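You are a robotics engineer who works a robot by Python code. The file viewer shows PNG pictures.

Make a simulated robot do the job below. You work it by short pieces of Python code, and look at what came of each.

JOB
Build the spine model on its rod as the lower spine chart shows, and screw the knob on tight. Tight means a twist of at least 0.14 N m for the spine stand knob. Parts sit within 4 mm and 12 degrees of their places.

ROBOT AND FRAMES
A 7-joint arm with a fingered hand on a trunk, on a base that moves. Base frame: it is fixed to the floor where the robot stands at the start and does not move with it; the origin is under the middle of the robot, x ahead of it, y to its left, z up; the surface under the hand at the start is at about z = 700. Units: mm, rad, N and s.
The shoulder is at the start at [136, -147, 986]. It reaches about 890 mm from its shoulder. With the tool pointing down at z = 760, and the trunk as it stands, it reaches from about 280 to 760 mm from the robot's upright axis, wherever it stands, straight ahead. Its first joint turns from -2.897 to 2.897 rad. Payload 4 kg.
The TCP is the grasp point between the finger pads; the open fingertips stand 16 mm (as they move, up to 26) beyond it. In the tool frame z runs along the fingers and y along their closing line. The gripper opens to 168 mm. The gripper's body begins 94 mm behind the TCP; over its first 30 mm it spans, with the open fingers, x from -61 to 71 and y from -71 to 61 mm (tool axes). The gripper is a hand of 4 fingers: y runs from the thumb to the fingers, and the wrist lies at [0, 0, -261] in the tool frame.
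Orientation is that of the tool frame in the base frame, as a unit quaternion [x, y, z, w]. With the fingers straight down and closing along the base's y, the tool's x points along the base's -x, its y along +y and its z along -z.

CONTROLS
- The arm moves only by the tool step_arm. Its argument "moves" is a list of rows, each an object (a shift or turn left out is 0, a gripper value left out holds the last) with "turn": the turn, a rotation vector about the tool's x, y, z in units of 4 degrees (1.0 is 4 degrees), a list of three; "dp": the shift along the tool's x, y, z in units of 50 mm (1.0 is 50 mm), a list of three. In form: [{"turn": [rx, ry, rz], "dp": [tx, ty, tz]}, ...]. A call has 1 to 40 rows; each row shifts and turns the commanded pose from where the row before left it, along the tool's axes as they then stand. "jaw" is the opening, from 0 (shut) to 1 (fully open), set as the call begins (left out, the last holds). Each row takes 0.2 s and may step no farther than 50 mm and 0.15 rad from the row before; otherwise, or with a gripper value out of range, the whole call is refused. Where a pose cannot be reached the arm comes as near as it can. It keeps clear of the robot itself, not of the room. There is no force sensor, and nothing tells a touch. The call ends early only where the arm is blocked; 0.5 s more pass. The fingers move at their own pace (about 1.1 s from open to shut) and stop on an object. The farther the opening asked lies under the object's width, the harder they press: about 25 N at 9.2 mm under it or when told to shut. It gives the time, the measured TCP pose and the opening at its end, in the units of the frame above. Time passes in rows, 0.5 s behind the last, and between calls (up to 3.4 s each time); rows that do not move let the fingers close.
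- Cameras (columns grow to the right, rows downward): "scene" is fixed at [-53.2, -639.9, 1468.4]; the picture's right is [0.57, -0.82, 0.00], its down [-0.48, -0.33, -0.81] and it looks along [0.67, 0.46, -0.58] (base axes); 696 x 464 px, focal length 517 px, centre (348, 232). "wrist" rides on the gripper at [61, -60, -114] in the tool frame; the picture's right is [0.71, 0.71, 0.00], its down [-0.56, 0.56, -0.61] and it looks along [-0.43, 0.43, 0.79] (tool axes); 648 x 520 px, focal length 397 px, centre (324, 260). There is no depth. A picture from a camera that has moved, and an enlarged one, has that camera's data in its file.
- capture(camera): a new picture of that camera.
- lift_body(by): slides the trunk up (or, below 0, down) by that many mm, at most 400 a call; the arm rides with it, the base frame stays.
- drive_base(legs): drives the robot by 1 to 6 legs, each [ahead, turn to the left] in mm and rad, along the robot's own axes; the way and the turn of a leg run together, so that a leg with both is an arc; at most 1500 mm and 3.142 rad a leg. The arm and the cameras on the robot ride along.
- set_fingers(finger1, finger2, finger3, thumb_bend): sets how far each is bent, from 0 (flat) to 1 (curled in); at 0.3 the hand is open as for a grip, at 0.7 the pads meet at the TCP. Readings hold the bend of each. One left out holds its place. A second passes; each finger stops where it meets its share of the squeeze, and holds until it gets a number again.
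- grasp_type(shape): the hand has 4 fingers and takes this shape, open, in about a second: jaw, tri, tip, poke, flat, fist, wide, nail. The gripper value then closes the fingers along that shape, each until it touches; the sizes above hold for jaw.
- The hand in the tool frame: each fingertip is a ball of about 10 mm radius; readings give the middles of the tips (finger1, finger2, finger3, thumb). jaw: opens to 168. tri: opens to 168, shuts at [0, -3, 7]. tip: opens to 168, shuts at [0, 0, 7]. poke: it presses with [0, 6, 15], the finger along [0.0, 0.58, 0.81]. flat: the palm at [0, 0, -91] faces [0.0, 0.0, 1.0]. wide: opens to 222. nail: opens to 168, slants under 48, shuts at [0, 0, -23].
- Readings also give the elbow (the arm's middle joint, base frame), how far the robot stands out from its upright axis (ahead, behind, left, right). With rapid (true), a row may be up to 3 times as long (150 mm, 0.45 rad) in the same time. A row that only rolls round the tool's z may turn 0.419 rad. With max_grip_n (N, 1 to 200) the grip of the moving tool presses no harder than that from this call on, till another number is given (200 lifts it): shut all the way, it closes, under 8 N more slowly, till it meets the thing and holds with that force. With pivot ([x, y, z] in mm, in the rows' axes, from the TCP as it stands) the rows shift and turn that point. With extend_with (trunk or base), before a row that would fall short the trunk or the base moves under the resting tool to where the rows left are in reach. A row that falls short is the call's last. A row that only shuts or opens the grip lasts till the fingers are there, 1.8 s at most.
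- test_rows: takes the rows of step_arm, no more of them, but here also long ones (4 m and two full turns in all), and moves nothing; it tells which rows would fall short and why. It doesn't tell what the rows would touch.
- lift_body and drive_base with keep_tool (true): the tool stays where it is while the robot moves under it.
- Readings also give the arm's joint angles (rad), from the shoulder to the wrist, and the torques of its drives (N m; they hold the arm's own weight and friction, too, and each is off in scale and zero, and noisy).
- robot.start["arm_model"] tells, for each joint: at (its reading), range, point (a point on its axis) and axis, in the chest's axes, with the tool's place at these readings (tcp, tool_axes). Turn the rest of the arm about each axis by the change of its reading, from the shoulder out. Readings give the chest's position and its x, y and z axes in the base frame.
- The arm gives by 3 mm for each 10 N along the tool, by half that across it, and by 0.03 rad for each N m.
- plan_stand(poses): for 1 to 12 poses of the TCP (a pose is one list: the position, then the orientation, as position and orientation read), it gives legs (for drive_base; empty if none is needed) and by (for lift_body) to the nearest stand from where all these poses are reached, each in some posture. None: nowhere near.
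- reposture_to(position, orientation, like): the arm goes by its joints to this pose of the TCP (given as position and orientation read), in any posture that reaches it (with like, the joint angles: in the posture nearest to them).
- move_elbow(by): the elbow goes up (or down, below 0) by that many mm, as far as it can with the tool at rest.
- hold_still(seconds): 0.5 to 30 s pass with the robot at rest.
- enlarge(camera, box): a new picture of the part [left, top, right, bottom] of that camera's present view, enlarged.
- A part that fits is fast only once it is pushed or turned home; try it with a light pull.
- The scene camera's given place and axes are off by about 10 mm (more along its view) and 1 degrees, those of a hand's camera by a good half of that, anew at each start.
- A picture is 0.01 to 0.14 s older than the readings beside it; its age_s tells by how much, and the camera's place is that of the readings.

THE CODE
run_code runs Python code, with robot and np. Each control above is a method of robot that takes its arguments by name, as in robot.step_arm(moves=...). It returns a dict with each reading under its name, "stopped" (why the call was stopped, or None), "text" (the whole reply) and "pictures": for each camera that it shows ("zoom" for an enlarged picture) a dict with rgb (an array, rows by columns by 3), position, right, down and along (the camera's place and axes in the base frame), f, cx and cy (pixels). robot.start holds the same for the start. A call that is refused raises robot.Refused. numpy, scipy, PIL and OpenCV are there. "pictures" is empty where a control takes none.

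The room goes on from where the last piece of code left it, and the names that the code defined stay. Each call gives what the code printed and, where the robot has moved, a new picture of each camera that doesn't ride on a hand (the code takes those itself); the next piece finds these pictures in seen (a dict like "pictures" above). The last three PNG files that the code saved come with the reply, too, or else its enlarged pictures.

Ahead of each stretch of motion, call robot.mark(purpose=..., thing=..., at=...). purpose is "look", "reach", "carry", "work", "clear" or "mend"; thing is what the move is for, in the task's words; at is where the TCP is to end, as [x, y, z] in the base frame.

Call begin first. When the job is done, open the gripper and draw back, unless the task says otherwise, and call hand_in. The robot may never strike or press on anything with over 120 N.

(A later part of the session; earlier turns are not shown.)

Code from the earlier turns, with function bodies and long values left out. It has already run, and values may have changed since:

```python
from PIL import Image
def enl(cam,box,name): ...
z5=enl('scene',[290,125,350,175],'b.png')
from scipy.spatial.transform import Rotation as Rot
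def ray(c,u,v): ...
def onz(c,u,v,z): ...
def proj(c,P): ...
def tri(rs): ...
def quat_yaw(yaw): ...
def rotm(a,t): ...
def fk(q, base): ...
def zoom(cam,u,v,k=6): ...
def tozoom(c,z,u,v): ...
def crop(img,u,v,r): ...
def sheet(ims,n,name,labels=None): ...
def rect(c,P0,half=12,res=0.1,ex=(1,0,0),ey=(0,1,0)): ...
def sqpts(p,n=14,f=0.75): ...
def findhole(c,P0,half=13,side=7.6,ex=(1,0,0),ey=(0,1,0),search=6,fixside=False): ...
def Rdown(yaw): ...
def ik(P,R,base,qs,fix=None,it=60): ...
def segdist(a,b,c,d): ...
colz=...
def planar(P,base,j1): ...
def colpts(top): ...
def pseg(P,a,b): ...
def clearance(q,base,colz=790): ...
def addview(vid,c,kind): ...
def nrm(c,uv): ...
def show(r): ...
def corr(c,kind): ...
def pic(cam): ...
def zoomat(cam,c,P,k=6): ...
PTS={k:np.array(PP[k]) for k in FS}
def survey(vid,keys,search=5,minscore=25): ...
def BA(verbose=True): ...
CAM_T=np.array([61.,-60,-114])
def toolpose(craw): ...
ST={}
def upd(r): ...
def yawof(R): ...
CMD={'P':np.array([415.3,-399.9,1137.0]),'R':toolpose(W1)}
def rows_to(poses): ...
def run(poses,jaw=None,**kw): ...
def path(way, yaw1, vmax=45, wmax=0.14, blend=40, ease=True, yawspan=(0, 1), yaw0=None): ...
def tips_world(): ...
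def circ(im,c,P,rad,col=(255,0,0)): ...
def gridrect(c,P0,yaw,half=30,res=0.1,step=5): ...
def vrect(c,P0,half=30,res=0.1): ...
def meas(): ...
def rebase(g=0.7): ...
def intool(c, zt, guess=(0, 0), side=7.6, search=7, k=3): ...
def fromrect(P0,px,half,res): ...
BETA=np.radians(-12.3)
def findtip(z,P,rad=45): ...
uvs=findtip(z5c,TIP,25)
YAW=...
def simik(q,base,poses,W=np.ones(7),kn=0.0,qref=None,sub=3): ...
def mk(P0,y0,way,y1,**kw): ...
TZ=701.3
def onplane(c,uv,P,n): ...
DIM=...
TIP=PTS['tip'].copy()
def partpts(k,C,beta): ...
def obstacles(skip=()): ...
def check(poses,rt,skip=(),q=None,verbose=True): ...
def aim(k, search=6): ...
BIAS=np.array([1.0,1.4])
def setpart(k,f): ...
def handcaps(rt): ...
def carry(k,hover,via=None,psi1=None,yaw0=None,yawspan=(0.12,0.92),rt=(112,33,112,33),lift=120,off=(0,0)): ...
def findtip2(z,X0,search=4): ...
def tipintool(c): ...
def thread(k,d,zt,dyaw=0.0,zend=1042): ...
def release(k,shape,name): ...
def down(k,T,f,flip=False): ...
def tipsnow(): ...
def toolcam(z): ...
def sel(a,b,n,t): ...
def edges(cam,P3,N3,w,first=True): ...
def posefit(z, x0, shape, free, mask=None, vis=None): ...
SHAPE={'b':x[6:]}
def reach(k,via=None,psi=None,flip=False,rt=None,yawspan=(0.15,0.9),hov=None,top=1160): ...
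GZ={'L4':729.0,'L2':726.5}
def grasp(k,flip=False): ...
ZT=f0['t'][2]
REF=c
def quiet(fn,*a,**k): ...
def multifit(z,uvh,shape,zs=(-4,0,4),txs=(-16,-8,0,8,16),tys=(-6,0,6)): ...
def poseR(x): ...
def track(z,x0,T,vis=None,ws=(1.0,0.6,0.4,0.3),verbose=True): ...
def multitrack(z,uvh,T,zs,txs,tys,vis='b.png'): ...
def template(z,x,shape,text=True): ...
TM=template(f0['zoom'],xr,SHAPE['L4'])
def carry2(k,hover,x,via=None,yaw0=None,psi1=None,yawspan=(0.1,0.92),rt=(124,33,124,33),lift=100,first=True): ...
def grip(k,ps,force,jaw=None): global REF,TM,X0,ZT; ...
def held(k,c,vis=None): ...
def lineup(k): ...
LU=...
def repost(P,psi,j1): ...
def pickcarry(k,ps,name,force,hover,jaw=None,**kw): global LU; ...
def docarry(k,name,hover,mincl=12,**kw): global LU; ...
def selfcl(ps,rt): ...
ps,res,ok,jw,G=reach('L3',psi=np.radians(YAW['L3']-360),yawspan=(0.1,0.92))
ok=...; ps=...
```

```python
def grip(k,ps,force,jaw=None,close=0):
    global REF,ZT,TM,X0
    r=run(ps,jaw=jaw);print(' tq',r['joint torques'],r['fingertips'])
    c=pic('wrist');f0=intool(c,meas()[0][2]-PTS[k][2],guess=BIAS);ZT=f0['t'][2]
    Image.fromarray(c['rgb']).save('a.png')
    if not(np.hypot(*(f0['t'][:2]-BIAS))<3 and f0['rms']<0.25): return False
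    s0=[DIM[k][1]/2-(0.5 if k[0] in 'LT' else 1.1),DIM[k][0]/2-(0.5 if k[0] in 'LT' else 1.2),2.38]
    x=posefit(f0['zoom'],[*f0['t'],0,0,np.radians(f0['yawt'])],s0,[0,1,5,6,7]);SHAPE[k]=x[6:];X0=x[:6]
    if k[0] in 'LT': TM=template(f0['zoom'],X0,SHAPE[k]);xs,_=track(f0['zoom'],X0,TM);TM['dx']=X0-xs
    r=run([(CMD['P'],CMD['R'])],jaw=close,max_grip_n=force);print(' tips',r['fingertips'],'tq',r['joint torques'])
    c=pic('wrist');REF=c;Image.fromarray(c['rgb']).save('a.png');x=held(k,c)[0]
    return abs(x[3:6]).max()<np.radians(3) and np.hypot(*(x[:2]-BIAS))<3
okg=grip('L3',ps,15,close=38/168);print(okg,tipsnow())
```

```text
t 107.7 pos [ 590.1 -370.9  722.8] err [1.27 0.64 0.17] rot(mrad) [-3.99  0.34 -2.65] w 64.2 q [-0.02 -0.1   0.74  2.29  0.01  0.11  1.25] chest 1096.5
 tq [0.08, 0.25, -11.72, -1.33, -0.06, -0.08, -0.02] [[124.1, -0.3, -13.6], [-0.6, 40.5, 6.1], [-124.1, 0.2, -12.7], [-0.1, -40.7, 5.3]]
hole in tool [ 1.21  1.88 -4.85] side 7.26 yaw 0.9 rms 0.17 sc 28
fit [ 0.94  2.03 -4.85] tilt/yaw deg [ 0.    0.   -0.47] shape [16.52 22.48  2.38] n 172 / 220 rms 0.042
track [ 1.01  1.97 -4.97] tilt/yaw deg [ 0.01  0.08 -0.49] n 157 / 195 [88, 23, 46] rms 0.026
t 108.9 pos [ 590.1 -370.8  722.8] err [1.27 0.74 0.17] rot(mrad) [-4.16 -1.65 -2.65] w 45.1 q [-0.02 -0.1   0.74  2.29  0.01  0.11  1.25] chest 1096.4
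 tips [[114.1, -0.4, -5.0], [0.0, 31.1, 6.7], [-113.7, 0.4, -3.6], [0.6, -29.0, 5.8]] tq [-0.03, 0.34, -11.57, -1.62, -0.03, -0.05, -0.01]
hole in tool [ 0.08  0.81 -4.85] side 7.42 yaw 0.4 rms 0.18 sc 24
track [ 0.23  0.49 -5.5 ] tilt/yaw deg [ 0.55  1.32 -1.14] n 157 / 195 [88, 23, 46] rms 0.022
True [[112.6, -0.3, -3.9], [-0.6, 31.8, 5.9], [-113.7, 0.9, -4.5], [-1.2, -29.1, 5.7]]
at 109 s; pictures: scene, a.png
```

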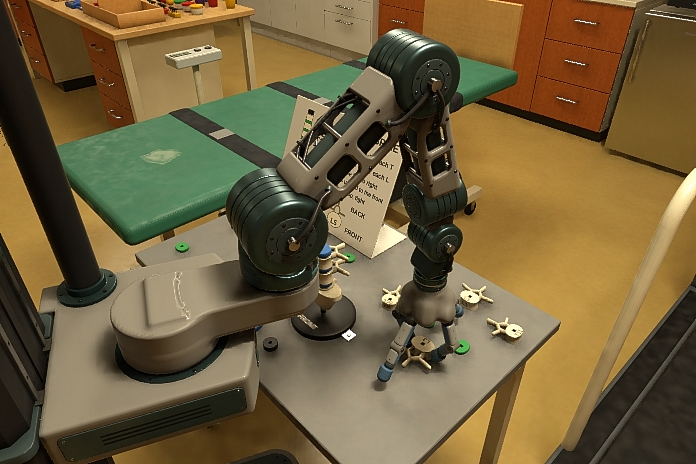

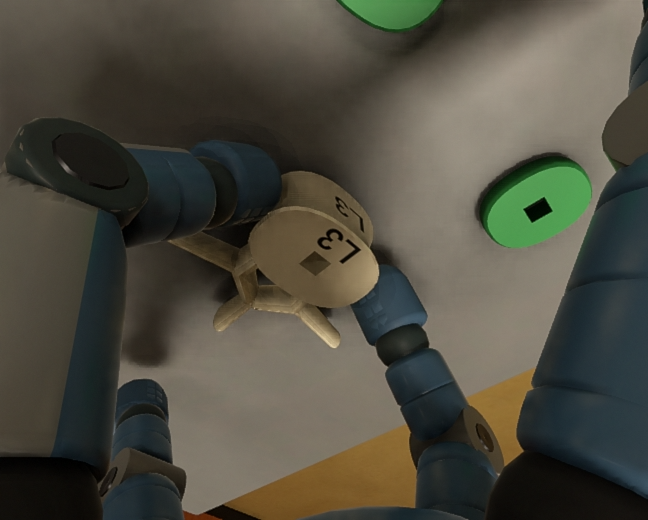

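```python
OFF=np.array([0.3,-1.3])
docarry('L3','vertebra L3',78,yaw0=np.radians(YAW['L3']-360),yawspan=(0.08,0.95),off=OFF)
```

```text
25 rows; end q [-0.07 -0.92 -0.34  1.71 -0.    1.78 -0.97] j4 1.65 2.38 j7 -1.05 1.25 {'hand-rod': (46, 15), 'hand-L1': (37, 0), 'hand-g3': (44, 0), 'hand-g4': (34, 0)}
every row is in reach
t 114.4 pos [ 558.8 -152.8 1188.7] err [ 0.8  -1.41  0.44] rot(mrad) [-1.99  0.21  2.2 ] w 44.5 q [ 0.03 -1.06 -0.3   1.67 -0.02  1.77 -0.91] chest 1094.7
[[96.9, -0.6, 5.1], [0.0, 31.1, 6.7], [-97.9, 0.0, 5.4], [0.6, -29.0, 5.8]]
hole in tool [-0.38  0.94 -4.85] side 7.57 yaw -0.3 rms 0.04 sc 142
track [-0.14  0.71 -5.28] tilt/yaw deg [ 0.22  1.7  -1.14] n 175 / 195 [88, 40, 47] rms 0.023
tip score 16.1
tip-bottom [1.04 0.93] tip-top [0.34 0.89] tilt deg [-1.57 -0.08] dyaw -1.29
scene across -0.56 wrist across -0.48 tri tip-top [-0.51  0.34]
at 114 s; pictures: scene, c.png, a.png, b.png
```

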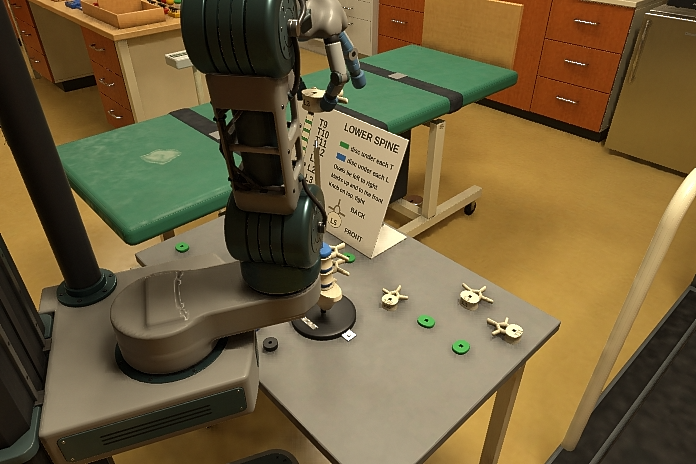

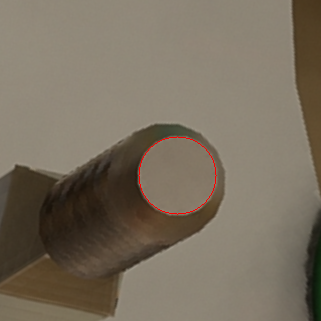

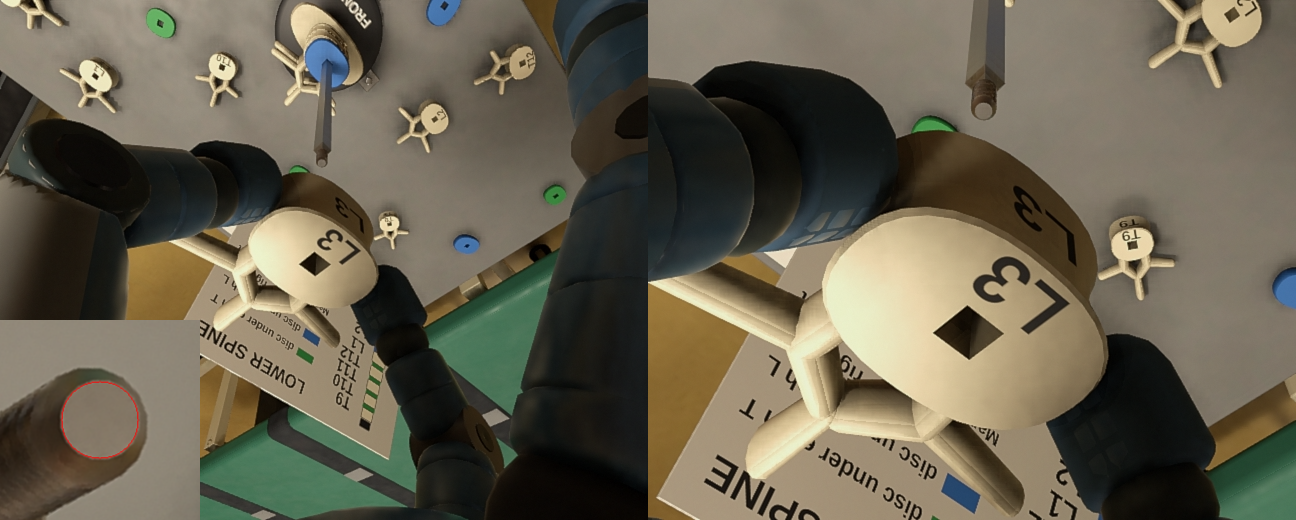

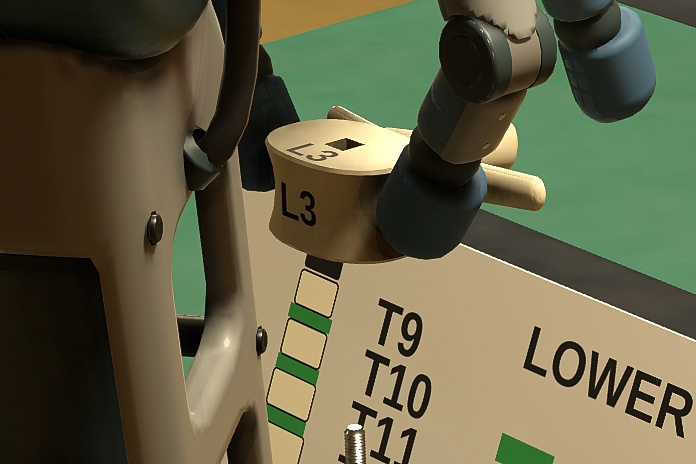

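```python
r=thread('L3',LU['d']-[0.45,0.3],LU['x'][2],dyaw=LU['dy'])
```

```text
t 117.3 pos [ 558.4 -150.4 1041.7] err [-0.19  0.36 -0.4 ] rot(mrad) [-1.75  2.22 -1.43] w 44.5 q [ 0.07 -1.12 -0.31  2.19  0.    1.26 -0.89] chest 1094.7
torques [0.24, 0.18, -4.76, -6.38, 0.0, -0.34, 0.02] tips [[96.9, -0.6, 5.1], [0.2, 30.4, 6.0], [-97.9, 0.0, 5.4], [0.6, -29.0, 5.8]]
at 117 s; pictures: scene, a.png, b.png
```

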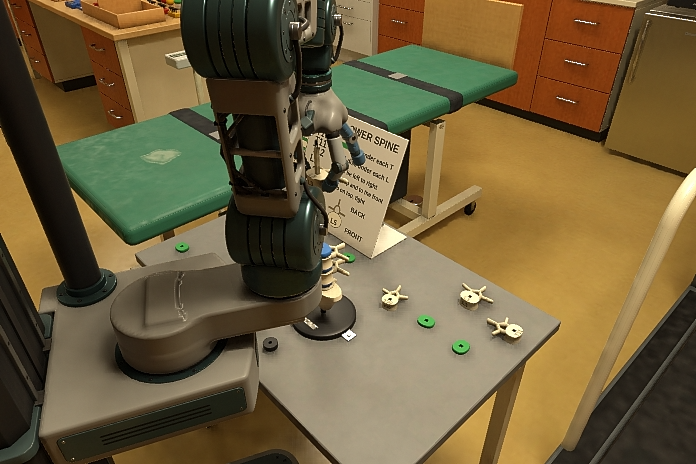

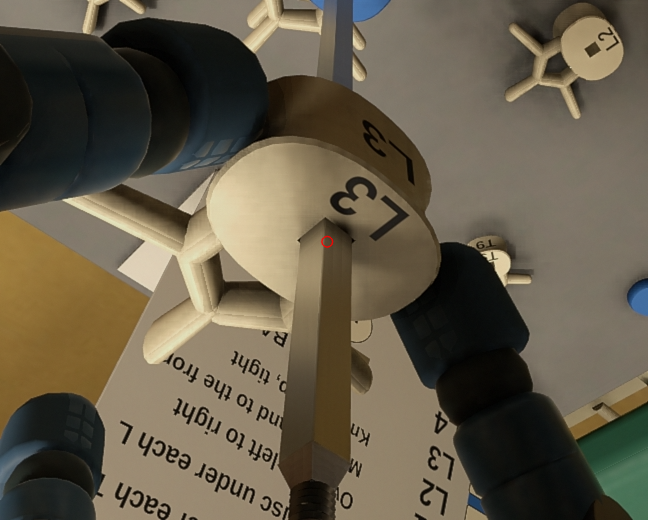

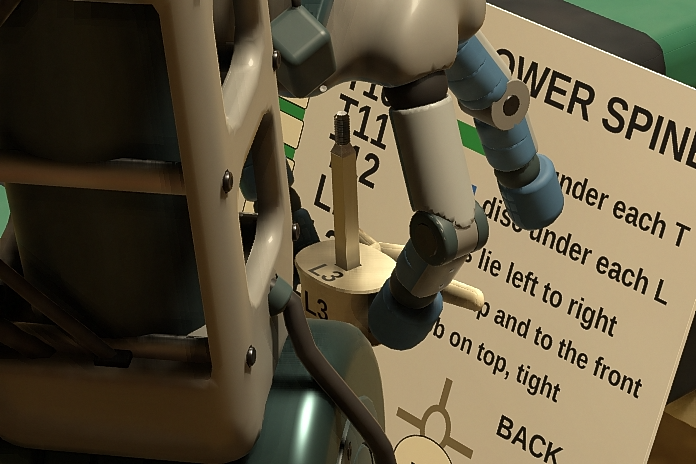

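```python
release('L3','jaw','vertebra L3');Image.open('a.png').save('rel.png')
rebase(0.5)
for fl in (False,True):
    ps,res,ok,jw,G=reach('b2',flip=fl);print('self',selfcl(ps,[42]*4),np.degrees(yawof(ps[-1][1])))
print(simik(ST['q'],ST['base'],ps))
```

```text
stack top 912.6816309050012 tips [[93.1, 0.4, 5.7], [0.1, 90.1, 7.2], [-93.8, 0.0, 6.6], [0.0, -89.2, 8.6]]
18 rows; end q [ 0.01 -1.71  0.73  2.46  0.   -0.05 -2.08] j4 1.88 2.56 j7 -2.08 -0.89 {'arm-rod': (48, 0), 'hand-rod': (23, 2), 'hand-stand': (33, 17), 'hand-column': (20, 17), 'hand-knob': (8, 17), 'hand-T12': (20, 17)}
["would fall short: row 12, 13, 14, 15, 16, 17, 18 (row 12: the arm would meet the robot's body; short by 4.0 mm and 0.017 rad; the last pose is in reach with the trunk moved by -250.0 mm; with extend_with the robot looks for a place from which the rows are in reach)", 'fingertips at the last pose, as now bent (base frame): [[454.0, -141.0, 713.0], [362.0, -50.0, 711.0], [450.0, 46.0, 713.0], [541.0, -46.0, 711.0]]']
self 23 91.29999999999997
15 rows; end q [ 0.02 -1.71  0.73  2.46  0.   -0.04  1.07] j4 1.88 2.56 j7 -0.89 1.07 {'arm-rod': (47, 0), 'hand-rod': (22, 2), 'hand-stand': (33, 14), 'hand-knob': (8, 14), 'hand-T12': (20, 14)}
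["would fall short: row 10, 11, 12, 13, 14, 15 (row 10: the arm would meet the robot's body; short by 23.0 mm and 0.07 rad; the last pose is in reach with the trunk moved by -250.0 mm; with extend_with the robot looks for a place from which the rows are in reach)", 'fingertips at the last pose, as now bent (base frame): [[450.0, 45.0, 713.0], [542.0, -46.0, 711.0], [454.0, -142.0, 713.0], [363.0, -50.0, 711.0]]']
self 5 -88.69999999999992
[[ 0.06 -1.11 -0.32  2.11  0.    1.35 -0.89]
 [ 0.04 -1.09 -0.34  1.97  0.    1.51 -0.89]
 [-0.03 -1.11 -0.39  1.88 -0.    1.65 -0.73]
 [-0.14 -1.17 -0.48  1.92 -0.    1.7  -0.42]
 [-0.27 -1.24 -0.56  2.01 -0.    1.69 -0.08]
 [-0.36 -1.3  -0.62  2.16 -0.    1.6   0.19]
 [-0.37 -1.3  -0.64  2.33  0.    1.45  0.34]
 [-0.38 -1.29 -0.63  2.49  0.    1.29  0.47]
 [-0.2  -1.5  -0.43  2.53  0.    1.05  0.64]
 [-0.09 -1.61 -0.24  2.56  0.    0.83  0.77]
 [ 0.01 -1.71 -0.03  2.55  0.    0.62  0.9 ]
 [ 0.03 -1.73  0.17  2.56  0.    0.41  1.03]
 [ 0.02 -1.72  0.37  2.55  0.    0.22  1.06]
 [ 0.02 -1.71  0.49  2.53  0.    0.12  1.06]]
at 118 s; pictures: scene, a.png, rel.png
```

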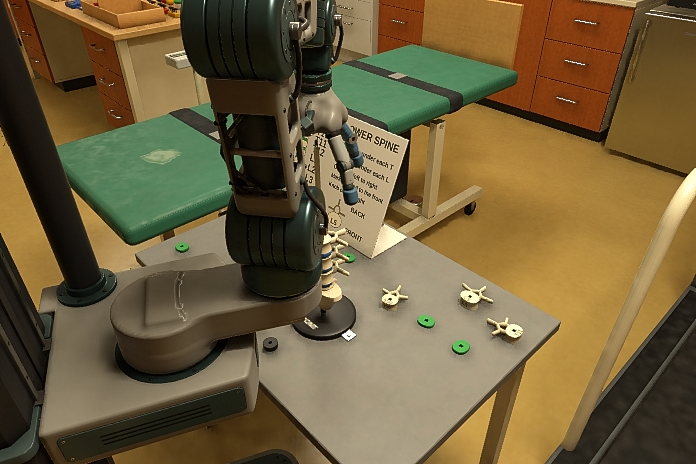

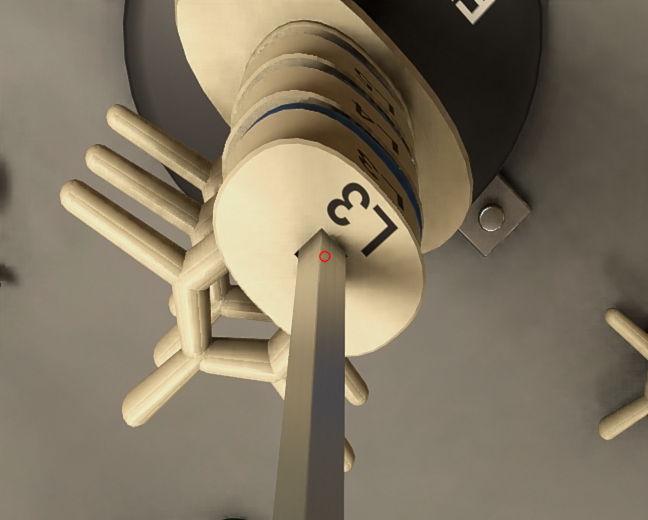

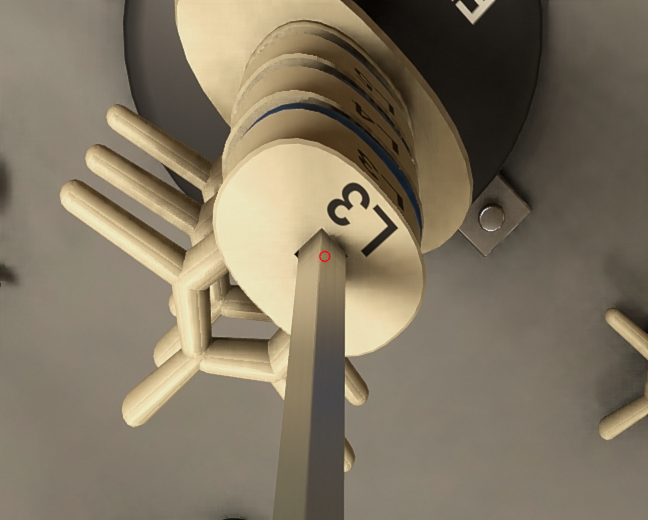

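```python
def pose7(P,psi): return [float(v) for v in P]+[float(v) for v in Rot.from_matrix(Rdown(np.radians(psi))).as_quat()]
for k in ('b2','knob'):
    for psi in (91.3,1.3,-88.7,181.3):
        print(k,psi,robot.plan_stand(poses=[pose7(np.r_[PTS[k][:2],718],psi),pose7(np.r_[PTS[k][:2],800],psi),pose7(np.r_[PTS[k][:2],900],psi)])['text'].replace('\n',' '))
print(PTS['knob'])
rest=[pose7(np.r_[PTS[k][:2],718],YAW[k]) for k in ('b1','L1','T11','g1','g2','T9','T12')]
print('all',robot.plan_stand(poses=rest+[pose7(np.r_[PTS['b2'][:2],718],181.3),pose7(np.r_[PTS['knob'][:2],718],160)])['text'])
print('T12',robot.plan_stand(poses=[pose7(np.r_[PTS['T12'][:2],z],YAW['T12']) for z in (720,800,900)])['text'])
```

```text
b2 91.3 legs: [[0.0, -1.571], [75.0, 0.0], [0.0, 1.571]] by: 0.0
b2 1.3 legs: [[-75.0, 0.0]] by: 0.0
b2 -88.7 legs: [[0.0, -1.571], [75.0, 0.0], [0.0, 1.571]] by: 0.0
b2 181.3 legs: [[-75.0, 0.0]] by: 0.0
knob 91.3 legs: [[0.0, 0.785], [-106.1, 0.0], [0.0, -0.785]] by: 0.0
knob 1.3 legs: [[0.0, 0.785], [-106.1, 0.0], [0.0, -0.785]] by: 0.0
knob -88.7 legs: [[0.0, 0.785], [-106.1, 0.0], [0.0, -0.785]] by: 0.0
knob 181.3 legs: [[0.0, 0.785], [-106.1, 0.0], [0.0, -0.785]] by: 0.0
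[ 426.05 -117.48  716.  ]
all legs: [[0.0, 0.524]]
by: -300.0
T12 legs: []
by: 0.0
at 118 s; pictures: scene
```

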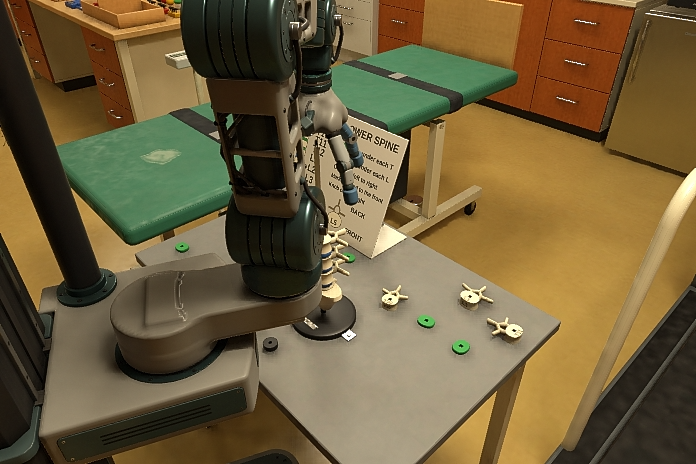

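```python
b0=ST['base'];h=b0[2]
for back in (80,):
    base=(b0[0]-back*np.cos(h),b0[1]-back*np.sin(h),h,b0[3]);print(base)
    print('     ',' '.join(f"{j:4.1f}" for j in np.arange(-2.1,1.81,0.3)))
    for k in ['b2','L2','b1','L1','g2','T12','T11','T10','g1','T9','knob']:
        row=[]
        for j1 in np.arange(-2.1,1.81,0.3):
            q,e=planar(np.r_[PTS[k][:2],718],base,j1)
            row.append(f"{clearance(q,base,colz.get(k,800)+15):4.0f}" if e<1 else '   .')
        print(f"{k:5s}",' '.join(row))
```

```text
(np.float64(97.93663098349055), np.float64(-70.20183844615073), -0.608, 1094.7)
      -2.1 -1.8 -1.5 -1.2 -0.9 -0.6 -0.3  0.0  0.3  0.6  0.9  1.2  1.5  1.8
b2      85   85   75    .    .    .    .   81   82   84   85    .    .    .
L2      84   84   84   84   84   84   84   80   72   73   78    .    .    .
b1       .  231  216  192  158  127    .    .    .    .    .    .    .    .
L1       .    .    .    .    .   15   43   66   78    .    .    .    .    .
g2       .    .   35   34   29   19    0  -32  -55    .    .    .    .    .
T12    175  175  175    .  175  163  157  163  158  159    .    .    .    .
T11      .    .    .    .    .    .    .  104    .    .    .    .    .    .
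T10      .    .  -49  -34  -10    0    5    5    2   -2   -4    .    .    .
g1     306  297  261  219  182  156  141    .    .    .    .    .    .    .
T9       .  134  127  120  107   82   48    8    .    .    .    .    .    .
knob    56   56   49    .    .    .    .    .   48   55   56   56    .    .
at 118 s; pictures: none, as the robot has not moved
```

```python
P=CMD['P'];G,_=grasp('b2')
up=path([[P[0],P[1],1160]],np.radians(-30),vmax=47,yawspan=(0.3,1))
r=run(up,jaw=59/168)
robot.mark(purpose='reach',thing='blue disc for L2',at=[float(v) for v in G])
def afterdrive(r):
    upd(r);Pm,Rm=meas();CMD['P']=Pm;CMD['R']=Rm;print('t',r['time'],r['stopped'],Pm,ST['q'],ST['base'],np.degrees(yawof(Rm)))
r=robot.drive_base(legs=[[-80,0]]);afterdrive(r)
psi=np.radians(-88.7)
ps=path([[455,-35,1150],[G[0],G[1],900],[G[0],G[1],768]],psi,blend=50,vmax=47,yawspan=(0,0.75))
full=ps+[(G,Rdown(psi))];check(full,[40]*4,skip=['b2']);print(robot.test_rows(moves=rows_to(full))['text'],selfcl(full,[40]*4))
```

```text
t 119.5 pos [ 558.7 -150.6 1161.6] err [0.28 0.04 1.6 ] rot(mrad) [ 1.41 -2.45 -0.31] w 87.4 q [-0.01 -1.02 -0.34  1.81 -0.    1.68 -0.63] chest 1094.7
t 121.0 None [ 492.28 -105.71 1160.08] [-0.01 -1.02 -0.34  1.81 -0.    1.68 -0.63] (98.9, -69.0, -0.607, 1096.3) -29.95695742019408
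12 rows; end q [-0.   -1.34  0.74  2.46  0.   -0.05  0.71] j4 1.85 2.56 j7 -0.46 0.71 {'hand-stand': (34, 11), 'hand-knob': (9, 11), 'hand-T12': (21, 11)}
every row is in reach
fingertips at the last pose, as now bent (base frame): [[451.0, -8.0, 711.0], [491.0, -46.0, 711.0], [453.0, -86.0, 711.0], [413.0, -48.0, 711.0]] 9
at 121 s; pictures: scene
```

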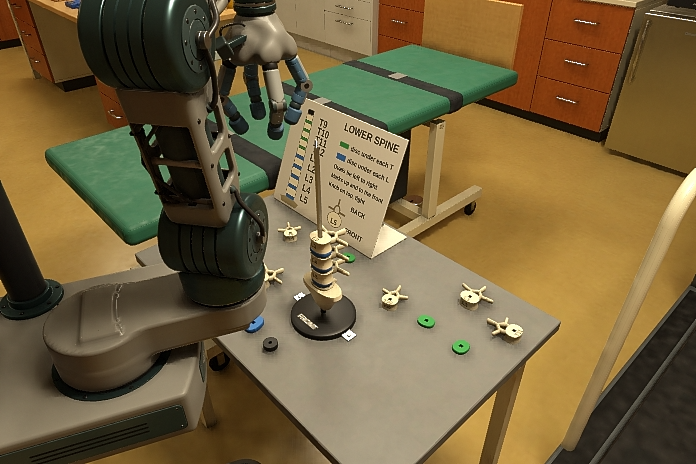

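```python
r=run(ps)
T,ok,f=aim('b2');ps=down('b2',T,f,flip=True);check(ps,[40]*4,skip=['b2']);print(np.degrees(yawof(ps[-1][1])),robot.test_rows(moves=rows_to(ps))['text'])
```

```text
t 123.6 pos [452.6 -47.  767.8] err [ 0.65  1.06 -0.2 ] rot(mrad) [-2.86  2.8   5.6 ] w 58.5 q [ 0.16 -1.52  0.52  2.43  0.    0.2   0.72] chest 1092.1
hole in tool [ 0.73  1.67 55.11] side 7.66 yaw 0.3 rms 0.01 sc 109
aim b2 [452.23 -48.33 718.18] vs plan [451.95 -48.06 718.  ] ok True
4 rows; end q [ 0.16 -1.51  0.73  2.37  0.    0.05  0.72] j4 2.37 2.41 j7 0.72 0.72 {'hand-stand': (33, 3), 'hand-T12': (22, 3), 'hand-knob': (9, 3)}
-88.77359910385456 every row is in reach
fingertips at the last pose, as now bent (base frame): [[452.0, -8.0, 712.0], [491.0, -47.0, 712.0], [453.0, -86.0, 712.0], [413.0, -48.0, 712.0]]
at 124 s; pictures: scene, a.png
```

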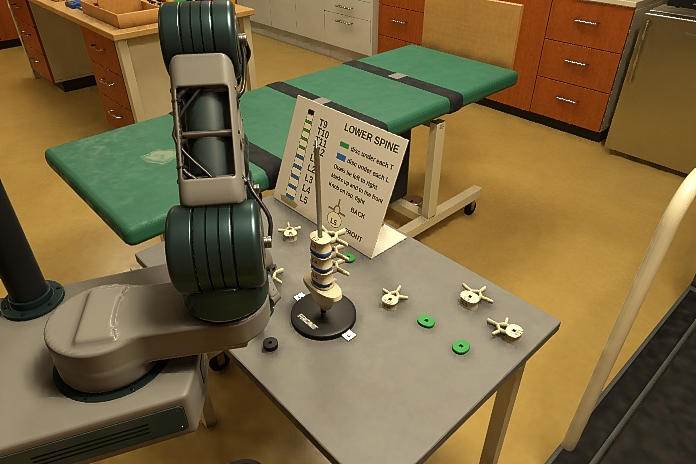

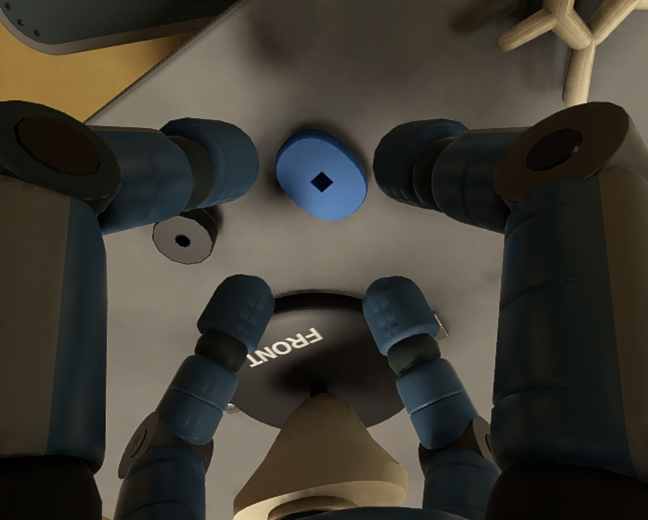

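```python
c=pic('wrist');KZ=zoomat('wrist',c,PTS['knob'],5);Image.fromarray(KZ['rgb']).save('knob.png');KZ['dP']=meas()[0]-tips_world()[0]
pickcarry('b2',ps,'blue disc for L2',12,64,via=[[455,-40,1177]],lift=200,off=OFF+[0.7,0])
```

```text
t 124.9 pos [453.5 -46.8 718. ] err [ 1.27  1.53 -0.18] rot(mrad) [ 0.   0.  -1.6] w 58.5 q [ 0.15 -1.51  0.73  2.36 -0.    0.04  0.73] chest 1092.1
 tq [0.35, 0.14, -11.22, -0.9, -0.02, -0.06, -0.01] [[39.0, 0.0, 7.3], [0.4, 40.0, 6.9], [-39.4, 0.2, 7.0], [-0.1, -39.1, 6.6]]
hole in tool [ 1.89 -0.08  4.81] side 7.63 yaw -0.2 rms 0.01 sc 64
fit [ 1.9  -0.07  4.81] tilt/yaw deg [ 0.    0.   -0.16] shape [16.19 21.41  2.38] n 191 / 220 rms 0.037
t 126.3 pos [453.4 -46.9 718.4] err [1.17 1.43 0.22] rot(mrad) [ 0.   0.  -1.6] w 37.9 q [ 0.15 -1.51  0.73  2.36 -0.    0.04  0.73] chest 1092.1
 tips [[25.1, 0.5, 7.4], [0.0, 31.1, 7.2], [-23.7, 0.4, 7.0], [0.6, -29.0, 6.0]] tq [-0.05, 0.47, -10.56, -1.32, -0.08, 0.01, -0.03]
hole in tool [2.55 0.2  4.81] side 7.63 yaw 0.3 rms 0.01 sc 57
fit [2.33 0.41 5.25] tilt/yaw deg [-0.13 -0.31  0.15] shape [16.19 21.41  2.38] n 170 / 220 rms 0.039
grip ok True [[24.9, -0.9, 6.4], [-0.7, 29.6, 6.4], [-24.1, -0.9, 6.4], [-0.5, -31.4, 5.4]]
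15 rows; end q [ 0.26 -1.12 -0.    1.42 -0.    1.73 -1.1 ] j4 1.42 2.46 j7 -1.1 0.72 {'hand-rod': (44, 13), 'hand-stand': (39, 0), 'hand-T12': (34, 0), 'hand-knob': (20, 0)}
every row is in reach
t 129.8 pos [ 558.7 -150.4 1174.3] err [0.   0.99 0.04] rot(mrad) [0.64 5.97 0.21] w 37.5 q [ 0.26 -1.13  0.    1.43  0.02  1.72 -1.11] chest 1098.1
[[25.1, 0.5, 7.4], [0.2, 29.6, 6.1], [-21.8, 0.3, 6.4], [-0.2, -27.3, 6.4]]
hole in tool [3.42 0.56 4.81] side 7.69 yaw -0.3 rms 0.07 sc 78
fit [3.21 0.75 5.23] tilt/yaw deg [-0.78 -1.51  0.01] shape [16.19 21.41  2.38] n 123 / 220 rms 0.057
tip score 15.3
tip-bottom [ 1.82 -0.78] tip-top [ 2.12 -0.68] tilt deg [1.52 0.52] dyaw 0.05
at 130 s; pictures: scene, c.png, a.png, b.png
```

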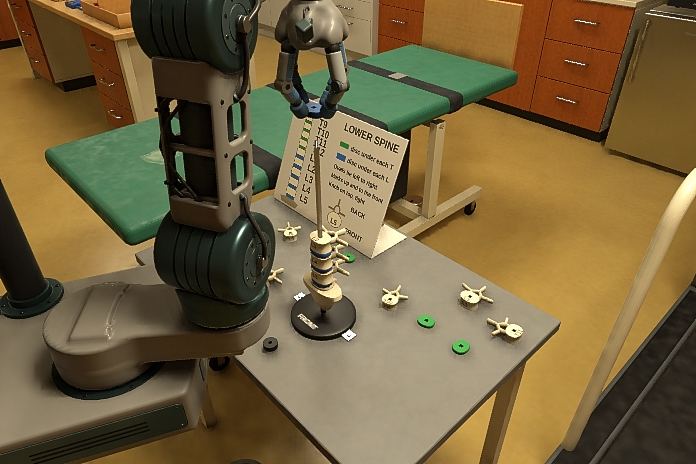

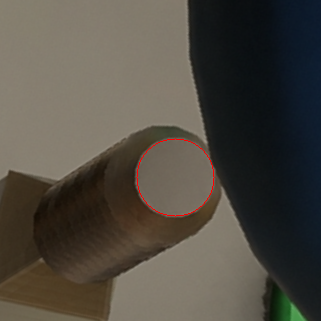

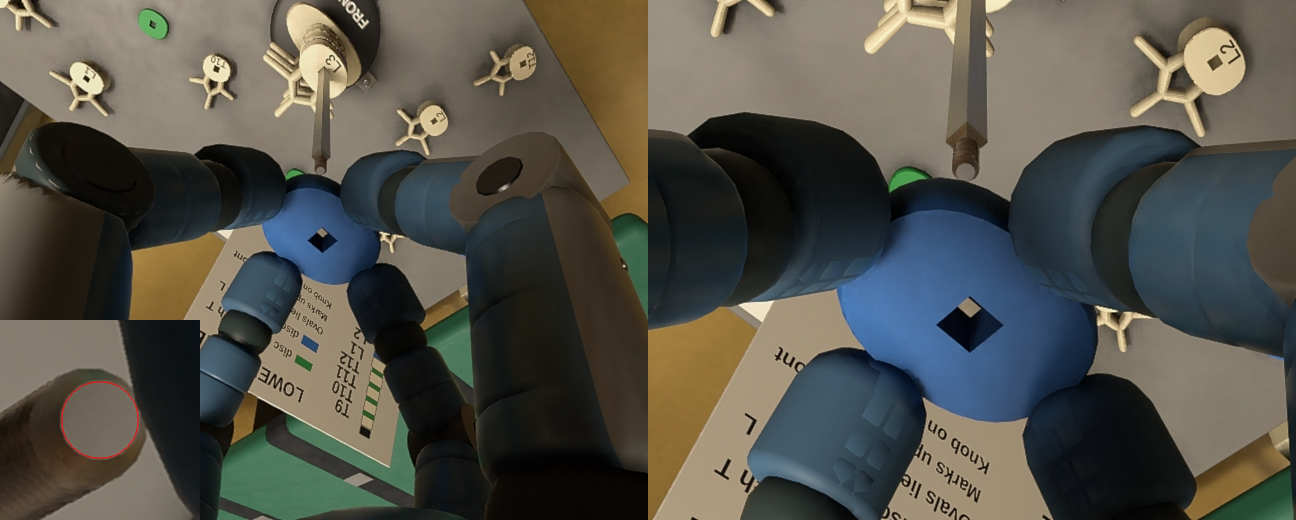

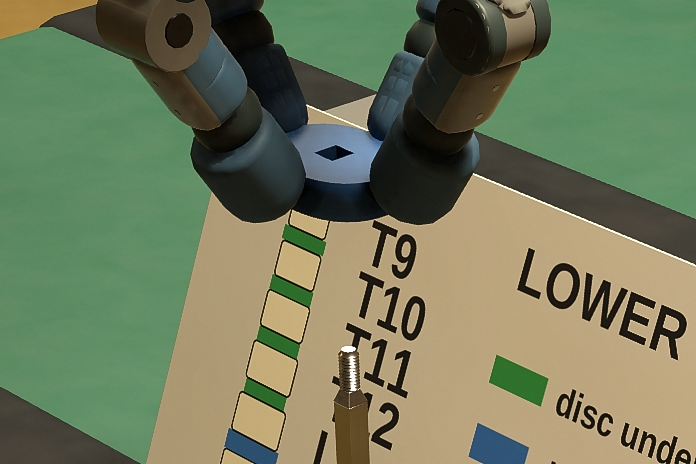

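```python
c=pic('wrist');R=toolpose(c['raw']);Pc=np.array(c['raw']['position'])-R@CAM_T;top=Pc+R@LU['x'][:3]
S=pic('scene');zs=zoomat('scene',S,top-[0,0,25],6);X,z,uv=tipintool(c)
Hh,e=tri([ray(zs,334.5,153),ray(LU['f']['zoom'],*proj(LU['f']['zoom'],top))]);Tt,e2=tri([ray(z,*uv),ray(corr(z5,'scene'),*uvs)])
print((Tt-Hh)[:2],e,e2,Hh[2]-top[2])
if np.linalg.norm((Tt-Hh)[:2]-[2.12,-0.68])<1.6:
    d=((Tt-Hh)[:2]+[2.12,-0.68])/2-[0.3,0.1];print(d);r=thread('b2',d,LU['x'][2])
```

```text
tip score 16.0
[ 0.57 -1.57] [np.float64(1.2049619760253398), np.float64(1.204961976025355)] [np.float64(1.2534249520245582), np.float64(1.2534249520245668)] -3.1348691946318468
at 130 s; pictures: c.png
```

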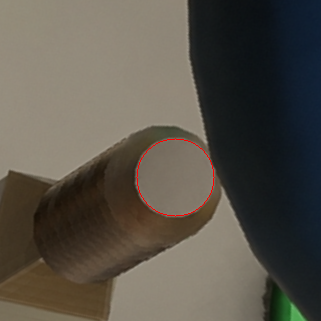

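```python
r=thread('b2',(0.9,-1.3),6.3)
```

```text
t 132.8 pos [ 562.1 -152.3 1041.5] err [2.5  0.39 0.44] rot(mrad) [0.21 1.99 0.21] w 37.6 q [ 0.36 -1.24  0.04  1.85 -0.    1.25 -1.08] chest 1098.2
torques [0.14, 0.31, -9.19, -6.26, 0.02, -0.06, -0.01] tips [[25.1, 0.5, 7.4], [0.2, 29.6, 6.1], [-22.2, 0.1, 7.2], [-0.2, -27.3, 6.4]]
at 133 s; pictures: scene, a.png, b.png
```

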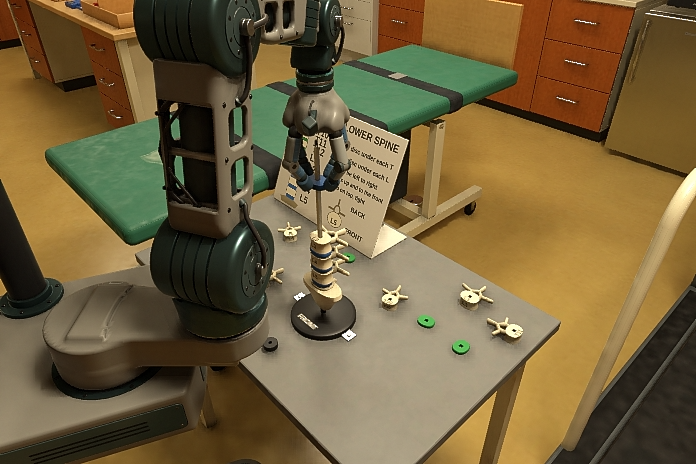

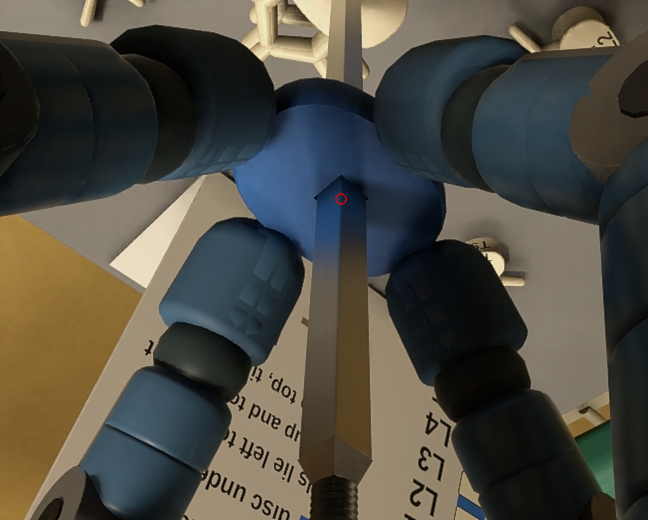

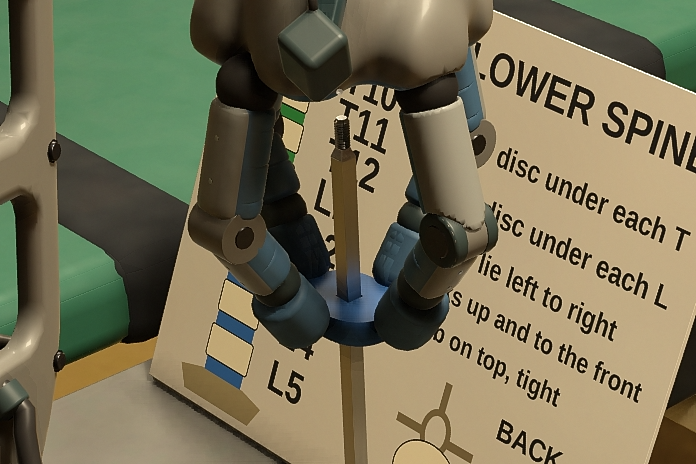

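```python
release('b2','tip','blue disc for L2');Image.open('a.png').save('rel.png')
DY={'L2':13.0};GZ['L2']=725.5
def grasp(k,flip=False):
    b=np.radians(YAW[k]+DY.get(k,0))+(np.pi if flip else 0)
    if k[0] in 'LT': return np.r_[PTS[k][:2],GZ.get(k,max(720.5,(PTS[k][2]+TZ)/2+7.5))],b
    return np.r_[PTS[k][:2],718.0 if k[0]=='b' else 717.6],b
def grip(k,ps,force,jaw=None,close=0):
    global REF,ZT,TM,X0
    r=run(ps,jaw=jaw);print(' tq',r['joint torques'],r['fingertips'])
    c=pic('wrist');f0=intool(c,meas()[0][2]-PTS[k][2],guess=BIAS);ZT=f0['t'][2]
    Image.fromarray(c['rgb']).save('a.png')
    if not(np.hypot(*(f0['t'][:2]-BIAS))<3 and f0['rms']<0.25): return False
    s0=[DIM[k][1]/2-(0.5 if k[0] in 'LT' else 1.1),DIM[k][0]/2-(0.5 if k[0] in 'LT' else 1.2),2.38]
    y0=np.radians(DY.get(k,0));y=y0+(np.radians(f0['yawt'])-y0+np.pi/4)%(np.pi/2)-np.pi/4
    if k[0] in SHAPE: x=posefit(f0['zoom'],[*f0['t'],0,0,y],SHAPE[k[0]],[0,1,2,5]);ZT=x[2]
    else: x=posefit(f0['zoom'],[*f0['t'],0,0,y],s0,[0,1,5,6,7])
    SHAPE[k]=x[6:];X0=x[:6]
    if k[0] in 'LT': TM=template(f0['zoom'],X0,SHAPE[k]);xs,_=track(f0['zoom'],X0,TM);TM['dx']=X0-xs
    r=run([(CMD['P'],CMD['R'])],jaw=close,max_grip_n=force);print(' tips',r['fingertips'],'tq',r['joint torques'])
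    c=pic('wrist');REF=c;Image.fromarray(c['rgb']).save('a.png');x=held(k,c)[0]
    return abs(x[3:6]-[0,0,y0]).max()<np.radians(4) and np.hypot(*(x[:2]-BIAS))<3
def held(k,c,vis=None):
    f=intool(c,ZT,guess=BIAS);y0=X0[5];y=y0+(np.radians(f['yawt'])-y0+np.pi/4)%(np.pi/2)-np.pi/4;x0=np.r_[f['t'],0,0,y]
    if k[0] in 'LT': x,q_=track(f['zoom'],x0,TM,vis=vis);x=x+TM['dx']
    else: x=posefit(f['zoom'],x0,SHAPE[k],[0,1,2,3,4,5],vis=vis)[:6]
    return x,f
SHAPE['b']=np.array([16.27,21.52,2.38])
rebase(0.5)
ps,res,ok,jw,G=reach('L2');print('self',selfcl(ps,[124,45,124,45]))
check([(G,Rdown(grasp('L2')[1]))],[112,33,112,33],skip=['L2'],q=simik(ST['q'],ST['base'],ps)[-1])
if ok and min(v[0] for kk,v in res.items() if kk[1]!='T12')>12:
    robot.mark(purpose='reach',thing='vertebra L2',at=[float(v) for v in G])
    r=run(ps,jaw=jw);T,ok,f=aim('L2');ps=down('L2',T,f);check(ps,[124,43,124,43],skip=['L2'])
    c=pic('wrist');im=c['rgb'].copy();G,psi=grasp('L2')
    for rr,zz in((124,-13),(113,-4)): circ(im,c,G+Rdown(psi)@np.array([rr,0,zz]),11)
    Image.fromarray(im).save('a.png')
```

```text
stack top 923.9786827090536 tips [[118.4, 0.1, -7.9], [0.1, 89.9, 8.3], [-118.1, 0.1, -8.0], [0.2, -90.6, 7.0]]
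16 rows; end q [ 0.07 -1.37  0.89  1.86  0.    0.4  -0.78] j4 1.45 1.92 j7 -1.09 -0.72 {'arm-rod': (47, 0), 'hand-rod': (19, 2), 'hand-stand': (48, 15), 'hand-T12': (8, 15)}
every row is in reach
self 124
1 rows; end q [ 0.07 -1.37  0.89  1.86  0.    0.4  -0.78] j4 1.86 1.86 j7 -0.78 -0.78 {'hand-T12': (9, 0)}
t 137.2 pos [562.4  32.5 774.2] err [ 1.49  0.23 -1.3 ] rot(mrad) [-2.18 -3.9  -1.52] w 61.8 q [ 0.05 -1.37  0.72  1.92  0.    0.49 -0.77] chest 1097.8
hole in tool [-0.55  0.58 47.85] side 7.67 yaw 12.7 rms 0.01 sc 111
aim L2 [562.37  31.3  726.52] vs plan [560.91  32.27 725.5 ] ok True
4 rows; end q [ 0.04 -1.34  0.87  1.88  0.    0.39 -0.78] j4 1.88 1.91 j7 -0.78 -0.78 {'hand-stand': (47, 3), 'hand-T12': (10, 3)}
at 137 s; pictures: scene, rel.png, a.png
```

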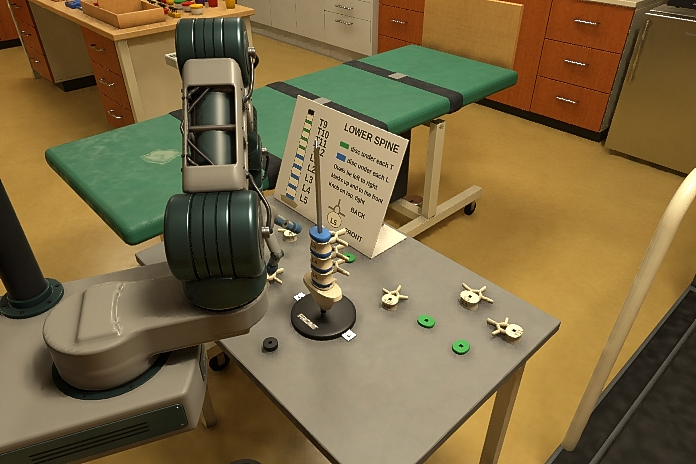

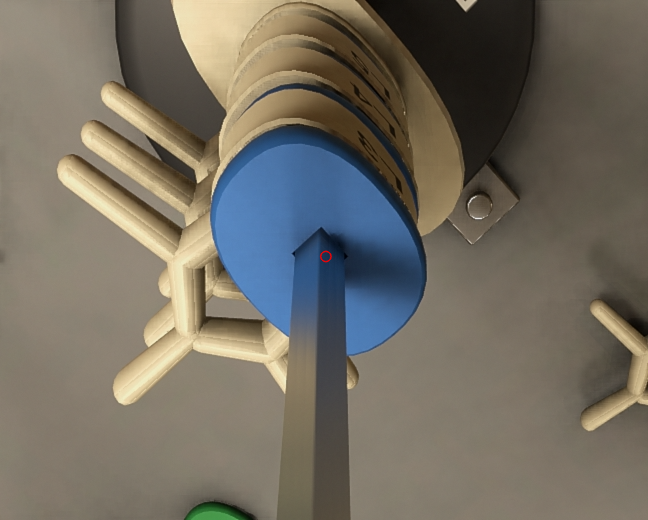

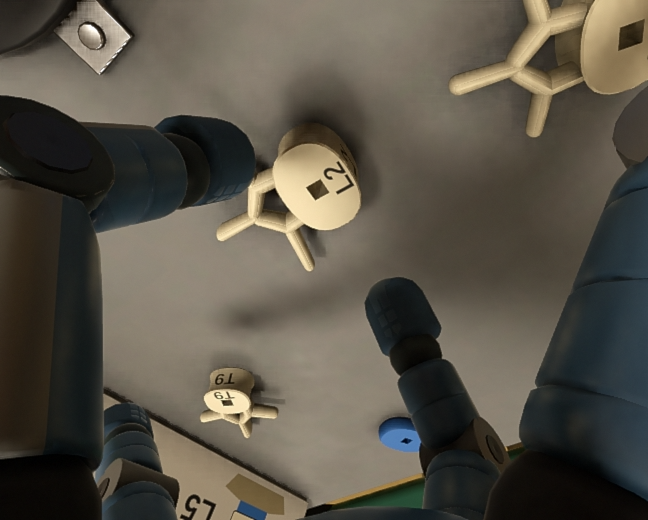

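```python
pickcarry('L2',ps,'vertebra L2',15,78,psi1=BETA+np.radians(13),off=OFF)
```

```text
t 138.4 pos [561.6  32.5 728.5] err [-0.77  1.2   1.98] rot(mrad) [-2.18 -3.9  -2.95] w 61.8 q [ 0.03 -1.34  0.87  1.88  0.    0.39 -0.78] chest 1097.8
 tq [0.24, 0.07, -14.34, -2.91, 0.07, -0.04, 0.01] [[125.4, 0.1, -14.4], [0.3, 39.8, 7.0], [-124.5, -0.3, -11.5], [-0.7, -39.3, 6.5]]
hole in tool [0.43 0.93 1.33] side 7.77 yaw 12.8 rms 0.01 sc 92
fit [0.42 0.93 1.33] tilt/yaw deg [ 0.    0.   12.67] shape [16.28 21.64  2.38] n 215 / 220 rms 0.048
track [0.59 0.74 1.  ] tilt/yaw deg [ 0.07  0.25 12.59] n 190 / 198 [91, 40, 59] rms 0.039
t 140.2 pos [561.7  32.4 728.6] err [-0.67  1.1   2.08] rot(mrad) [-2.18 -3.9  -2.95] w 40.5 q [ 0.03 -1.34  0.87  1.88  0.    0.39 -0.78] chest 1097.8
 tips [[111.2, 0.2, -1.8], [-0.3, 27.7, 5.6], [-111.1, -0.2, -1.4], [-0.2, -28.8, 6.5]] tq [-0.13, 0.36, -14.26, -3.27, 0.03, 0.02, 0.0]
hole in tool [-0.24  0.65  1.33] side 7.73 yaw 12.4 rms 0.03 sc 94
track [0.31 0.11 0.28] tilt/yaw deg [ 0.68  2.01 11.95] n 183 / 198 [91, 40, 52] rms 0.036
grip ok True [[111.1, -0.8, -0.9], [0.3, 27.7, 7.5], [-110.8, 0.0, 0.1], [-0.0, -29.5, 7.7]]
15 rows; end q [ 0.21 -1.06 -0.02  1.41 -0.    1.76 -1.34] j4 1.34 1.94 j7 -1.34 -0.78 {'hand-T12': (15, 0)}
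every row is in reach
t 143.7 pos [ 557.9 -151.7 1187.2] err [-0.1  -0.31 -1.06] rot(mrad) [-2.   -0.01  3.78] w 40.5 q [ 0.17 -1.01 -0.05  1.44 -0.01  1.75 -1.35] chest 1097.8
[[99.1, 0.0, 3.8], [-0.3, 27.7, 5.6], [-98.0, -0.6, 5.6], [-0.2, -28.8, 6.5]]
hole in tool [-0.56  0.75  1.33] side 7.68 yaw 12.4 rms 0.03 sc 122
track [-0.05  0.25  0.36] tilt/yaw deg [ 0.67  2.22 11.87] n 176 / 198 [91, 40, 45] rms 0.031
tip score 11.6
tip-bottom [0.93 0.94] tip-top [0.09 0.63] tilt deg [-1.96 -0.73] dyaw -1.24
scene across -0.48 wrist across -0.44 tri tip-top [0.27 0.8 ]
at 144 s; pictures: scene, c.png, a.png, b.png
```

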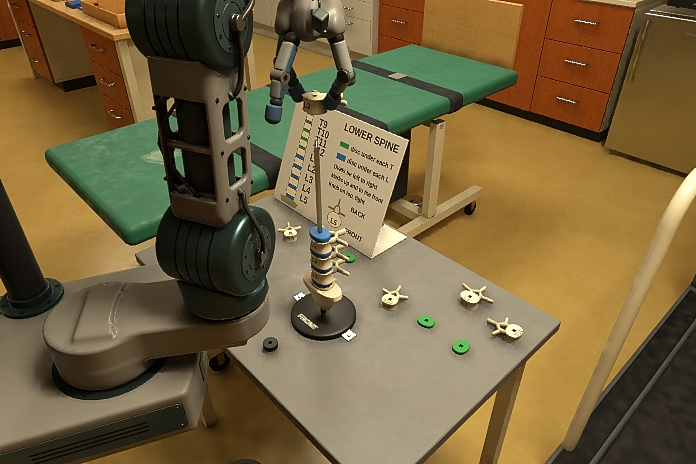

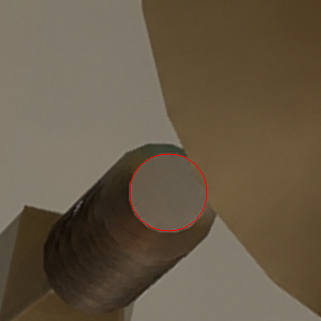

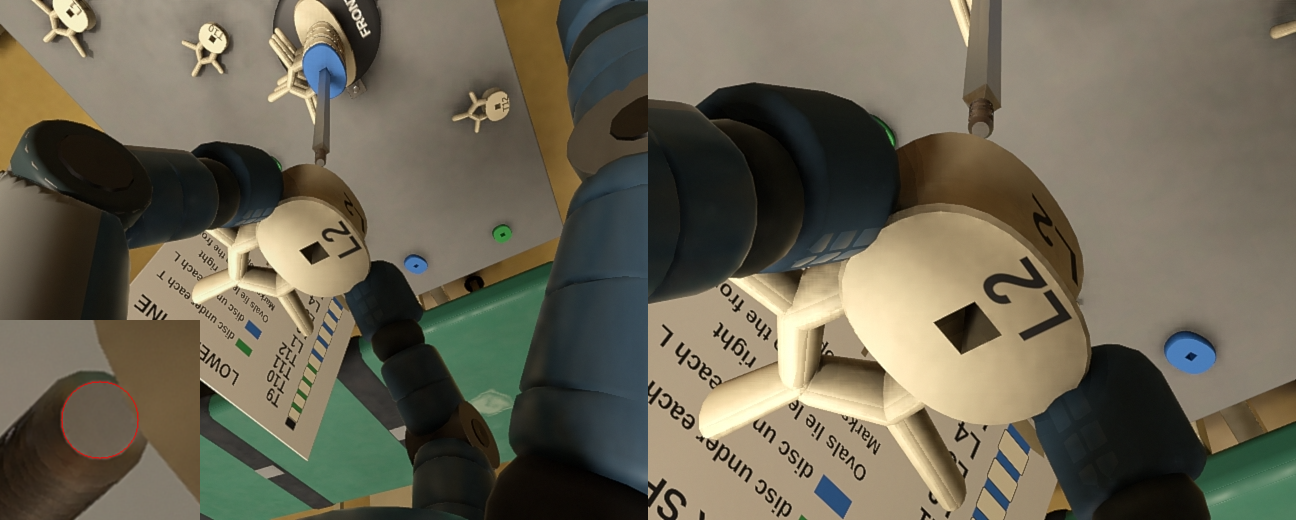

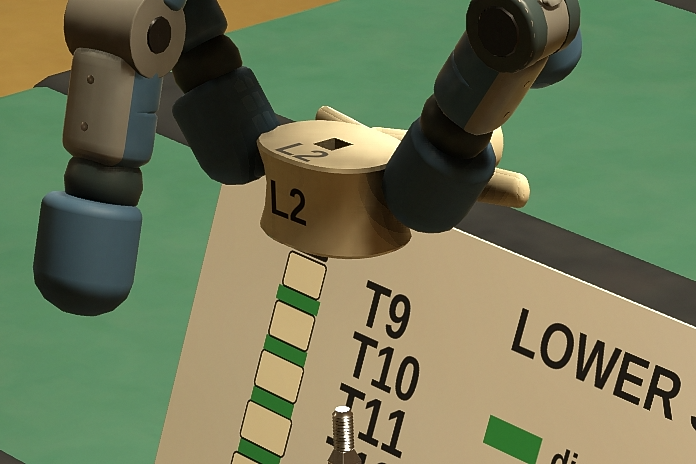

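```python
r=thread('L2',(0.75,0.85),LU['x'][2],dyaw=LU['dy'])
```

```text
t 146.5 pos [ 558.6 -149.6 1043. ] err [-0.15  0.94  0.14] rot(mrad) [-2.    0.01 -2.57] w 40.5 q [ 0.26 -1.13 -0.02  1.91  0.01  1.25 -1.3 ] chest 1097.8
torques [0.34, 0.27, -8.53, -6.44, 0.01, -0.32, 0.03] tips [[97.2, -0.3, 5.1], [-0.3, 27.7, 5.6], [-96.6, -0.3, 4.7], [-0.2, -28.8, 6.5]]
at 146 s; pictures: scene, a.png, b.png
```

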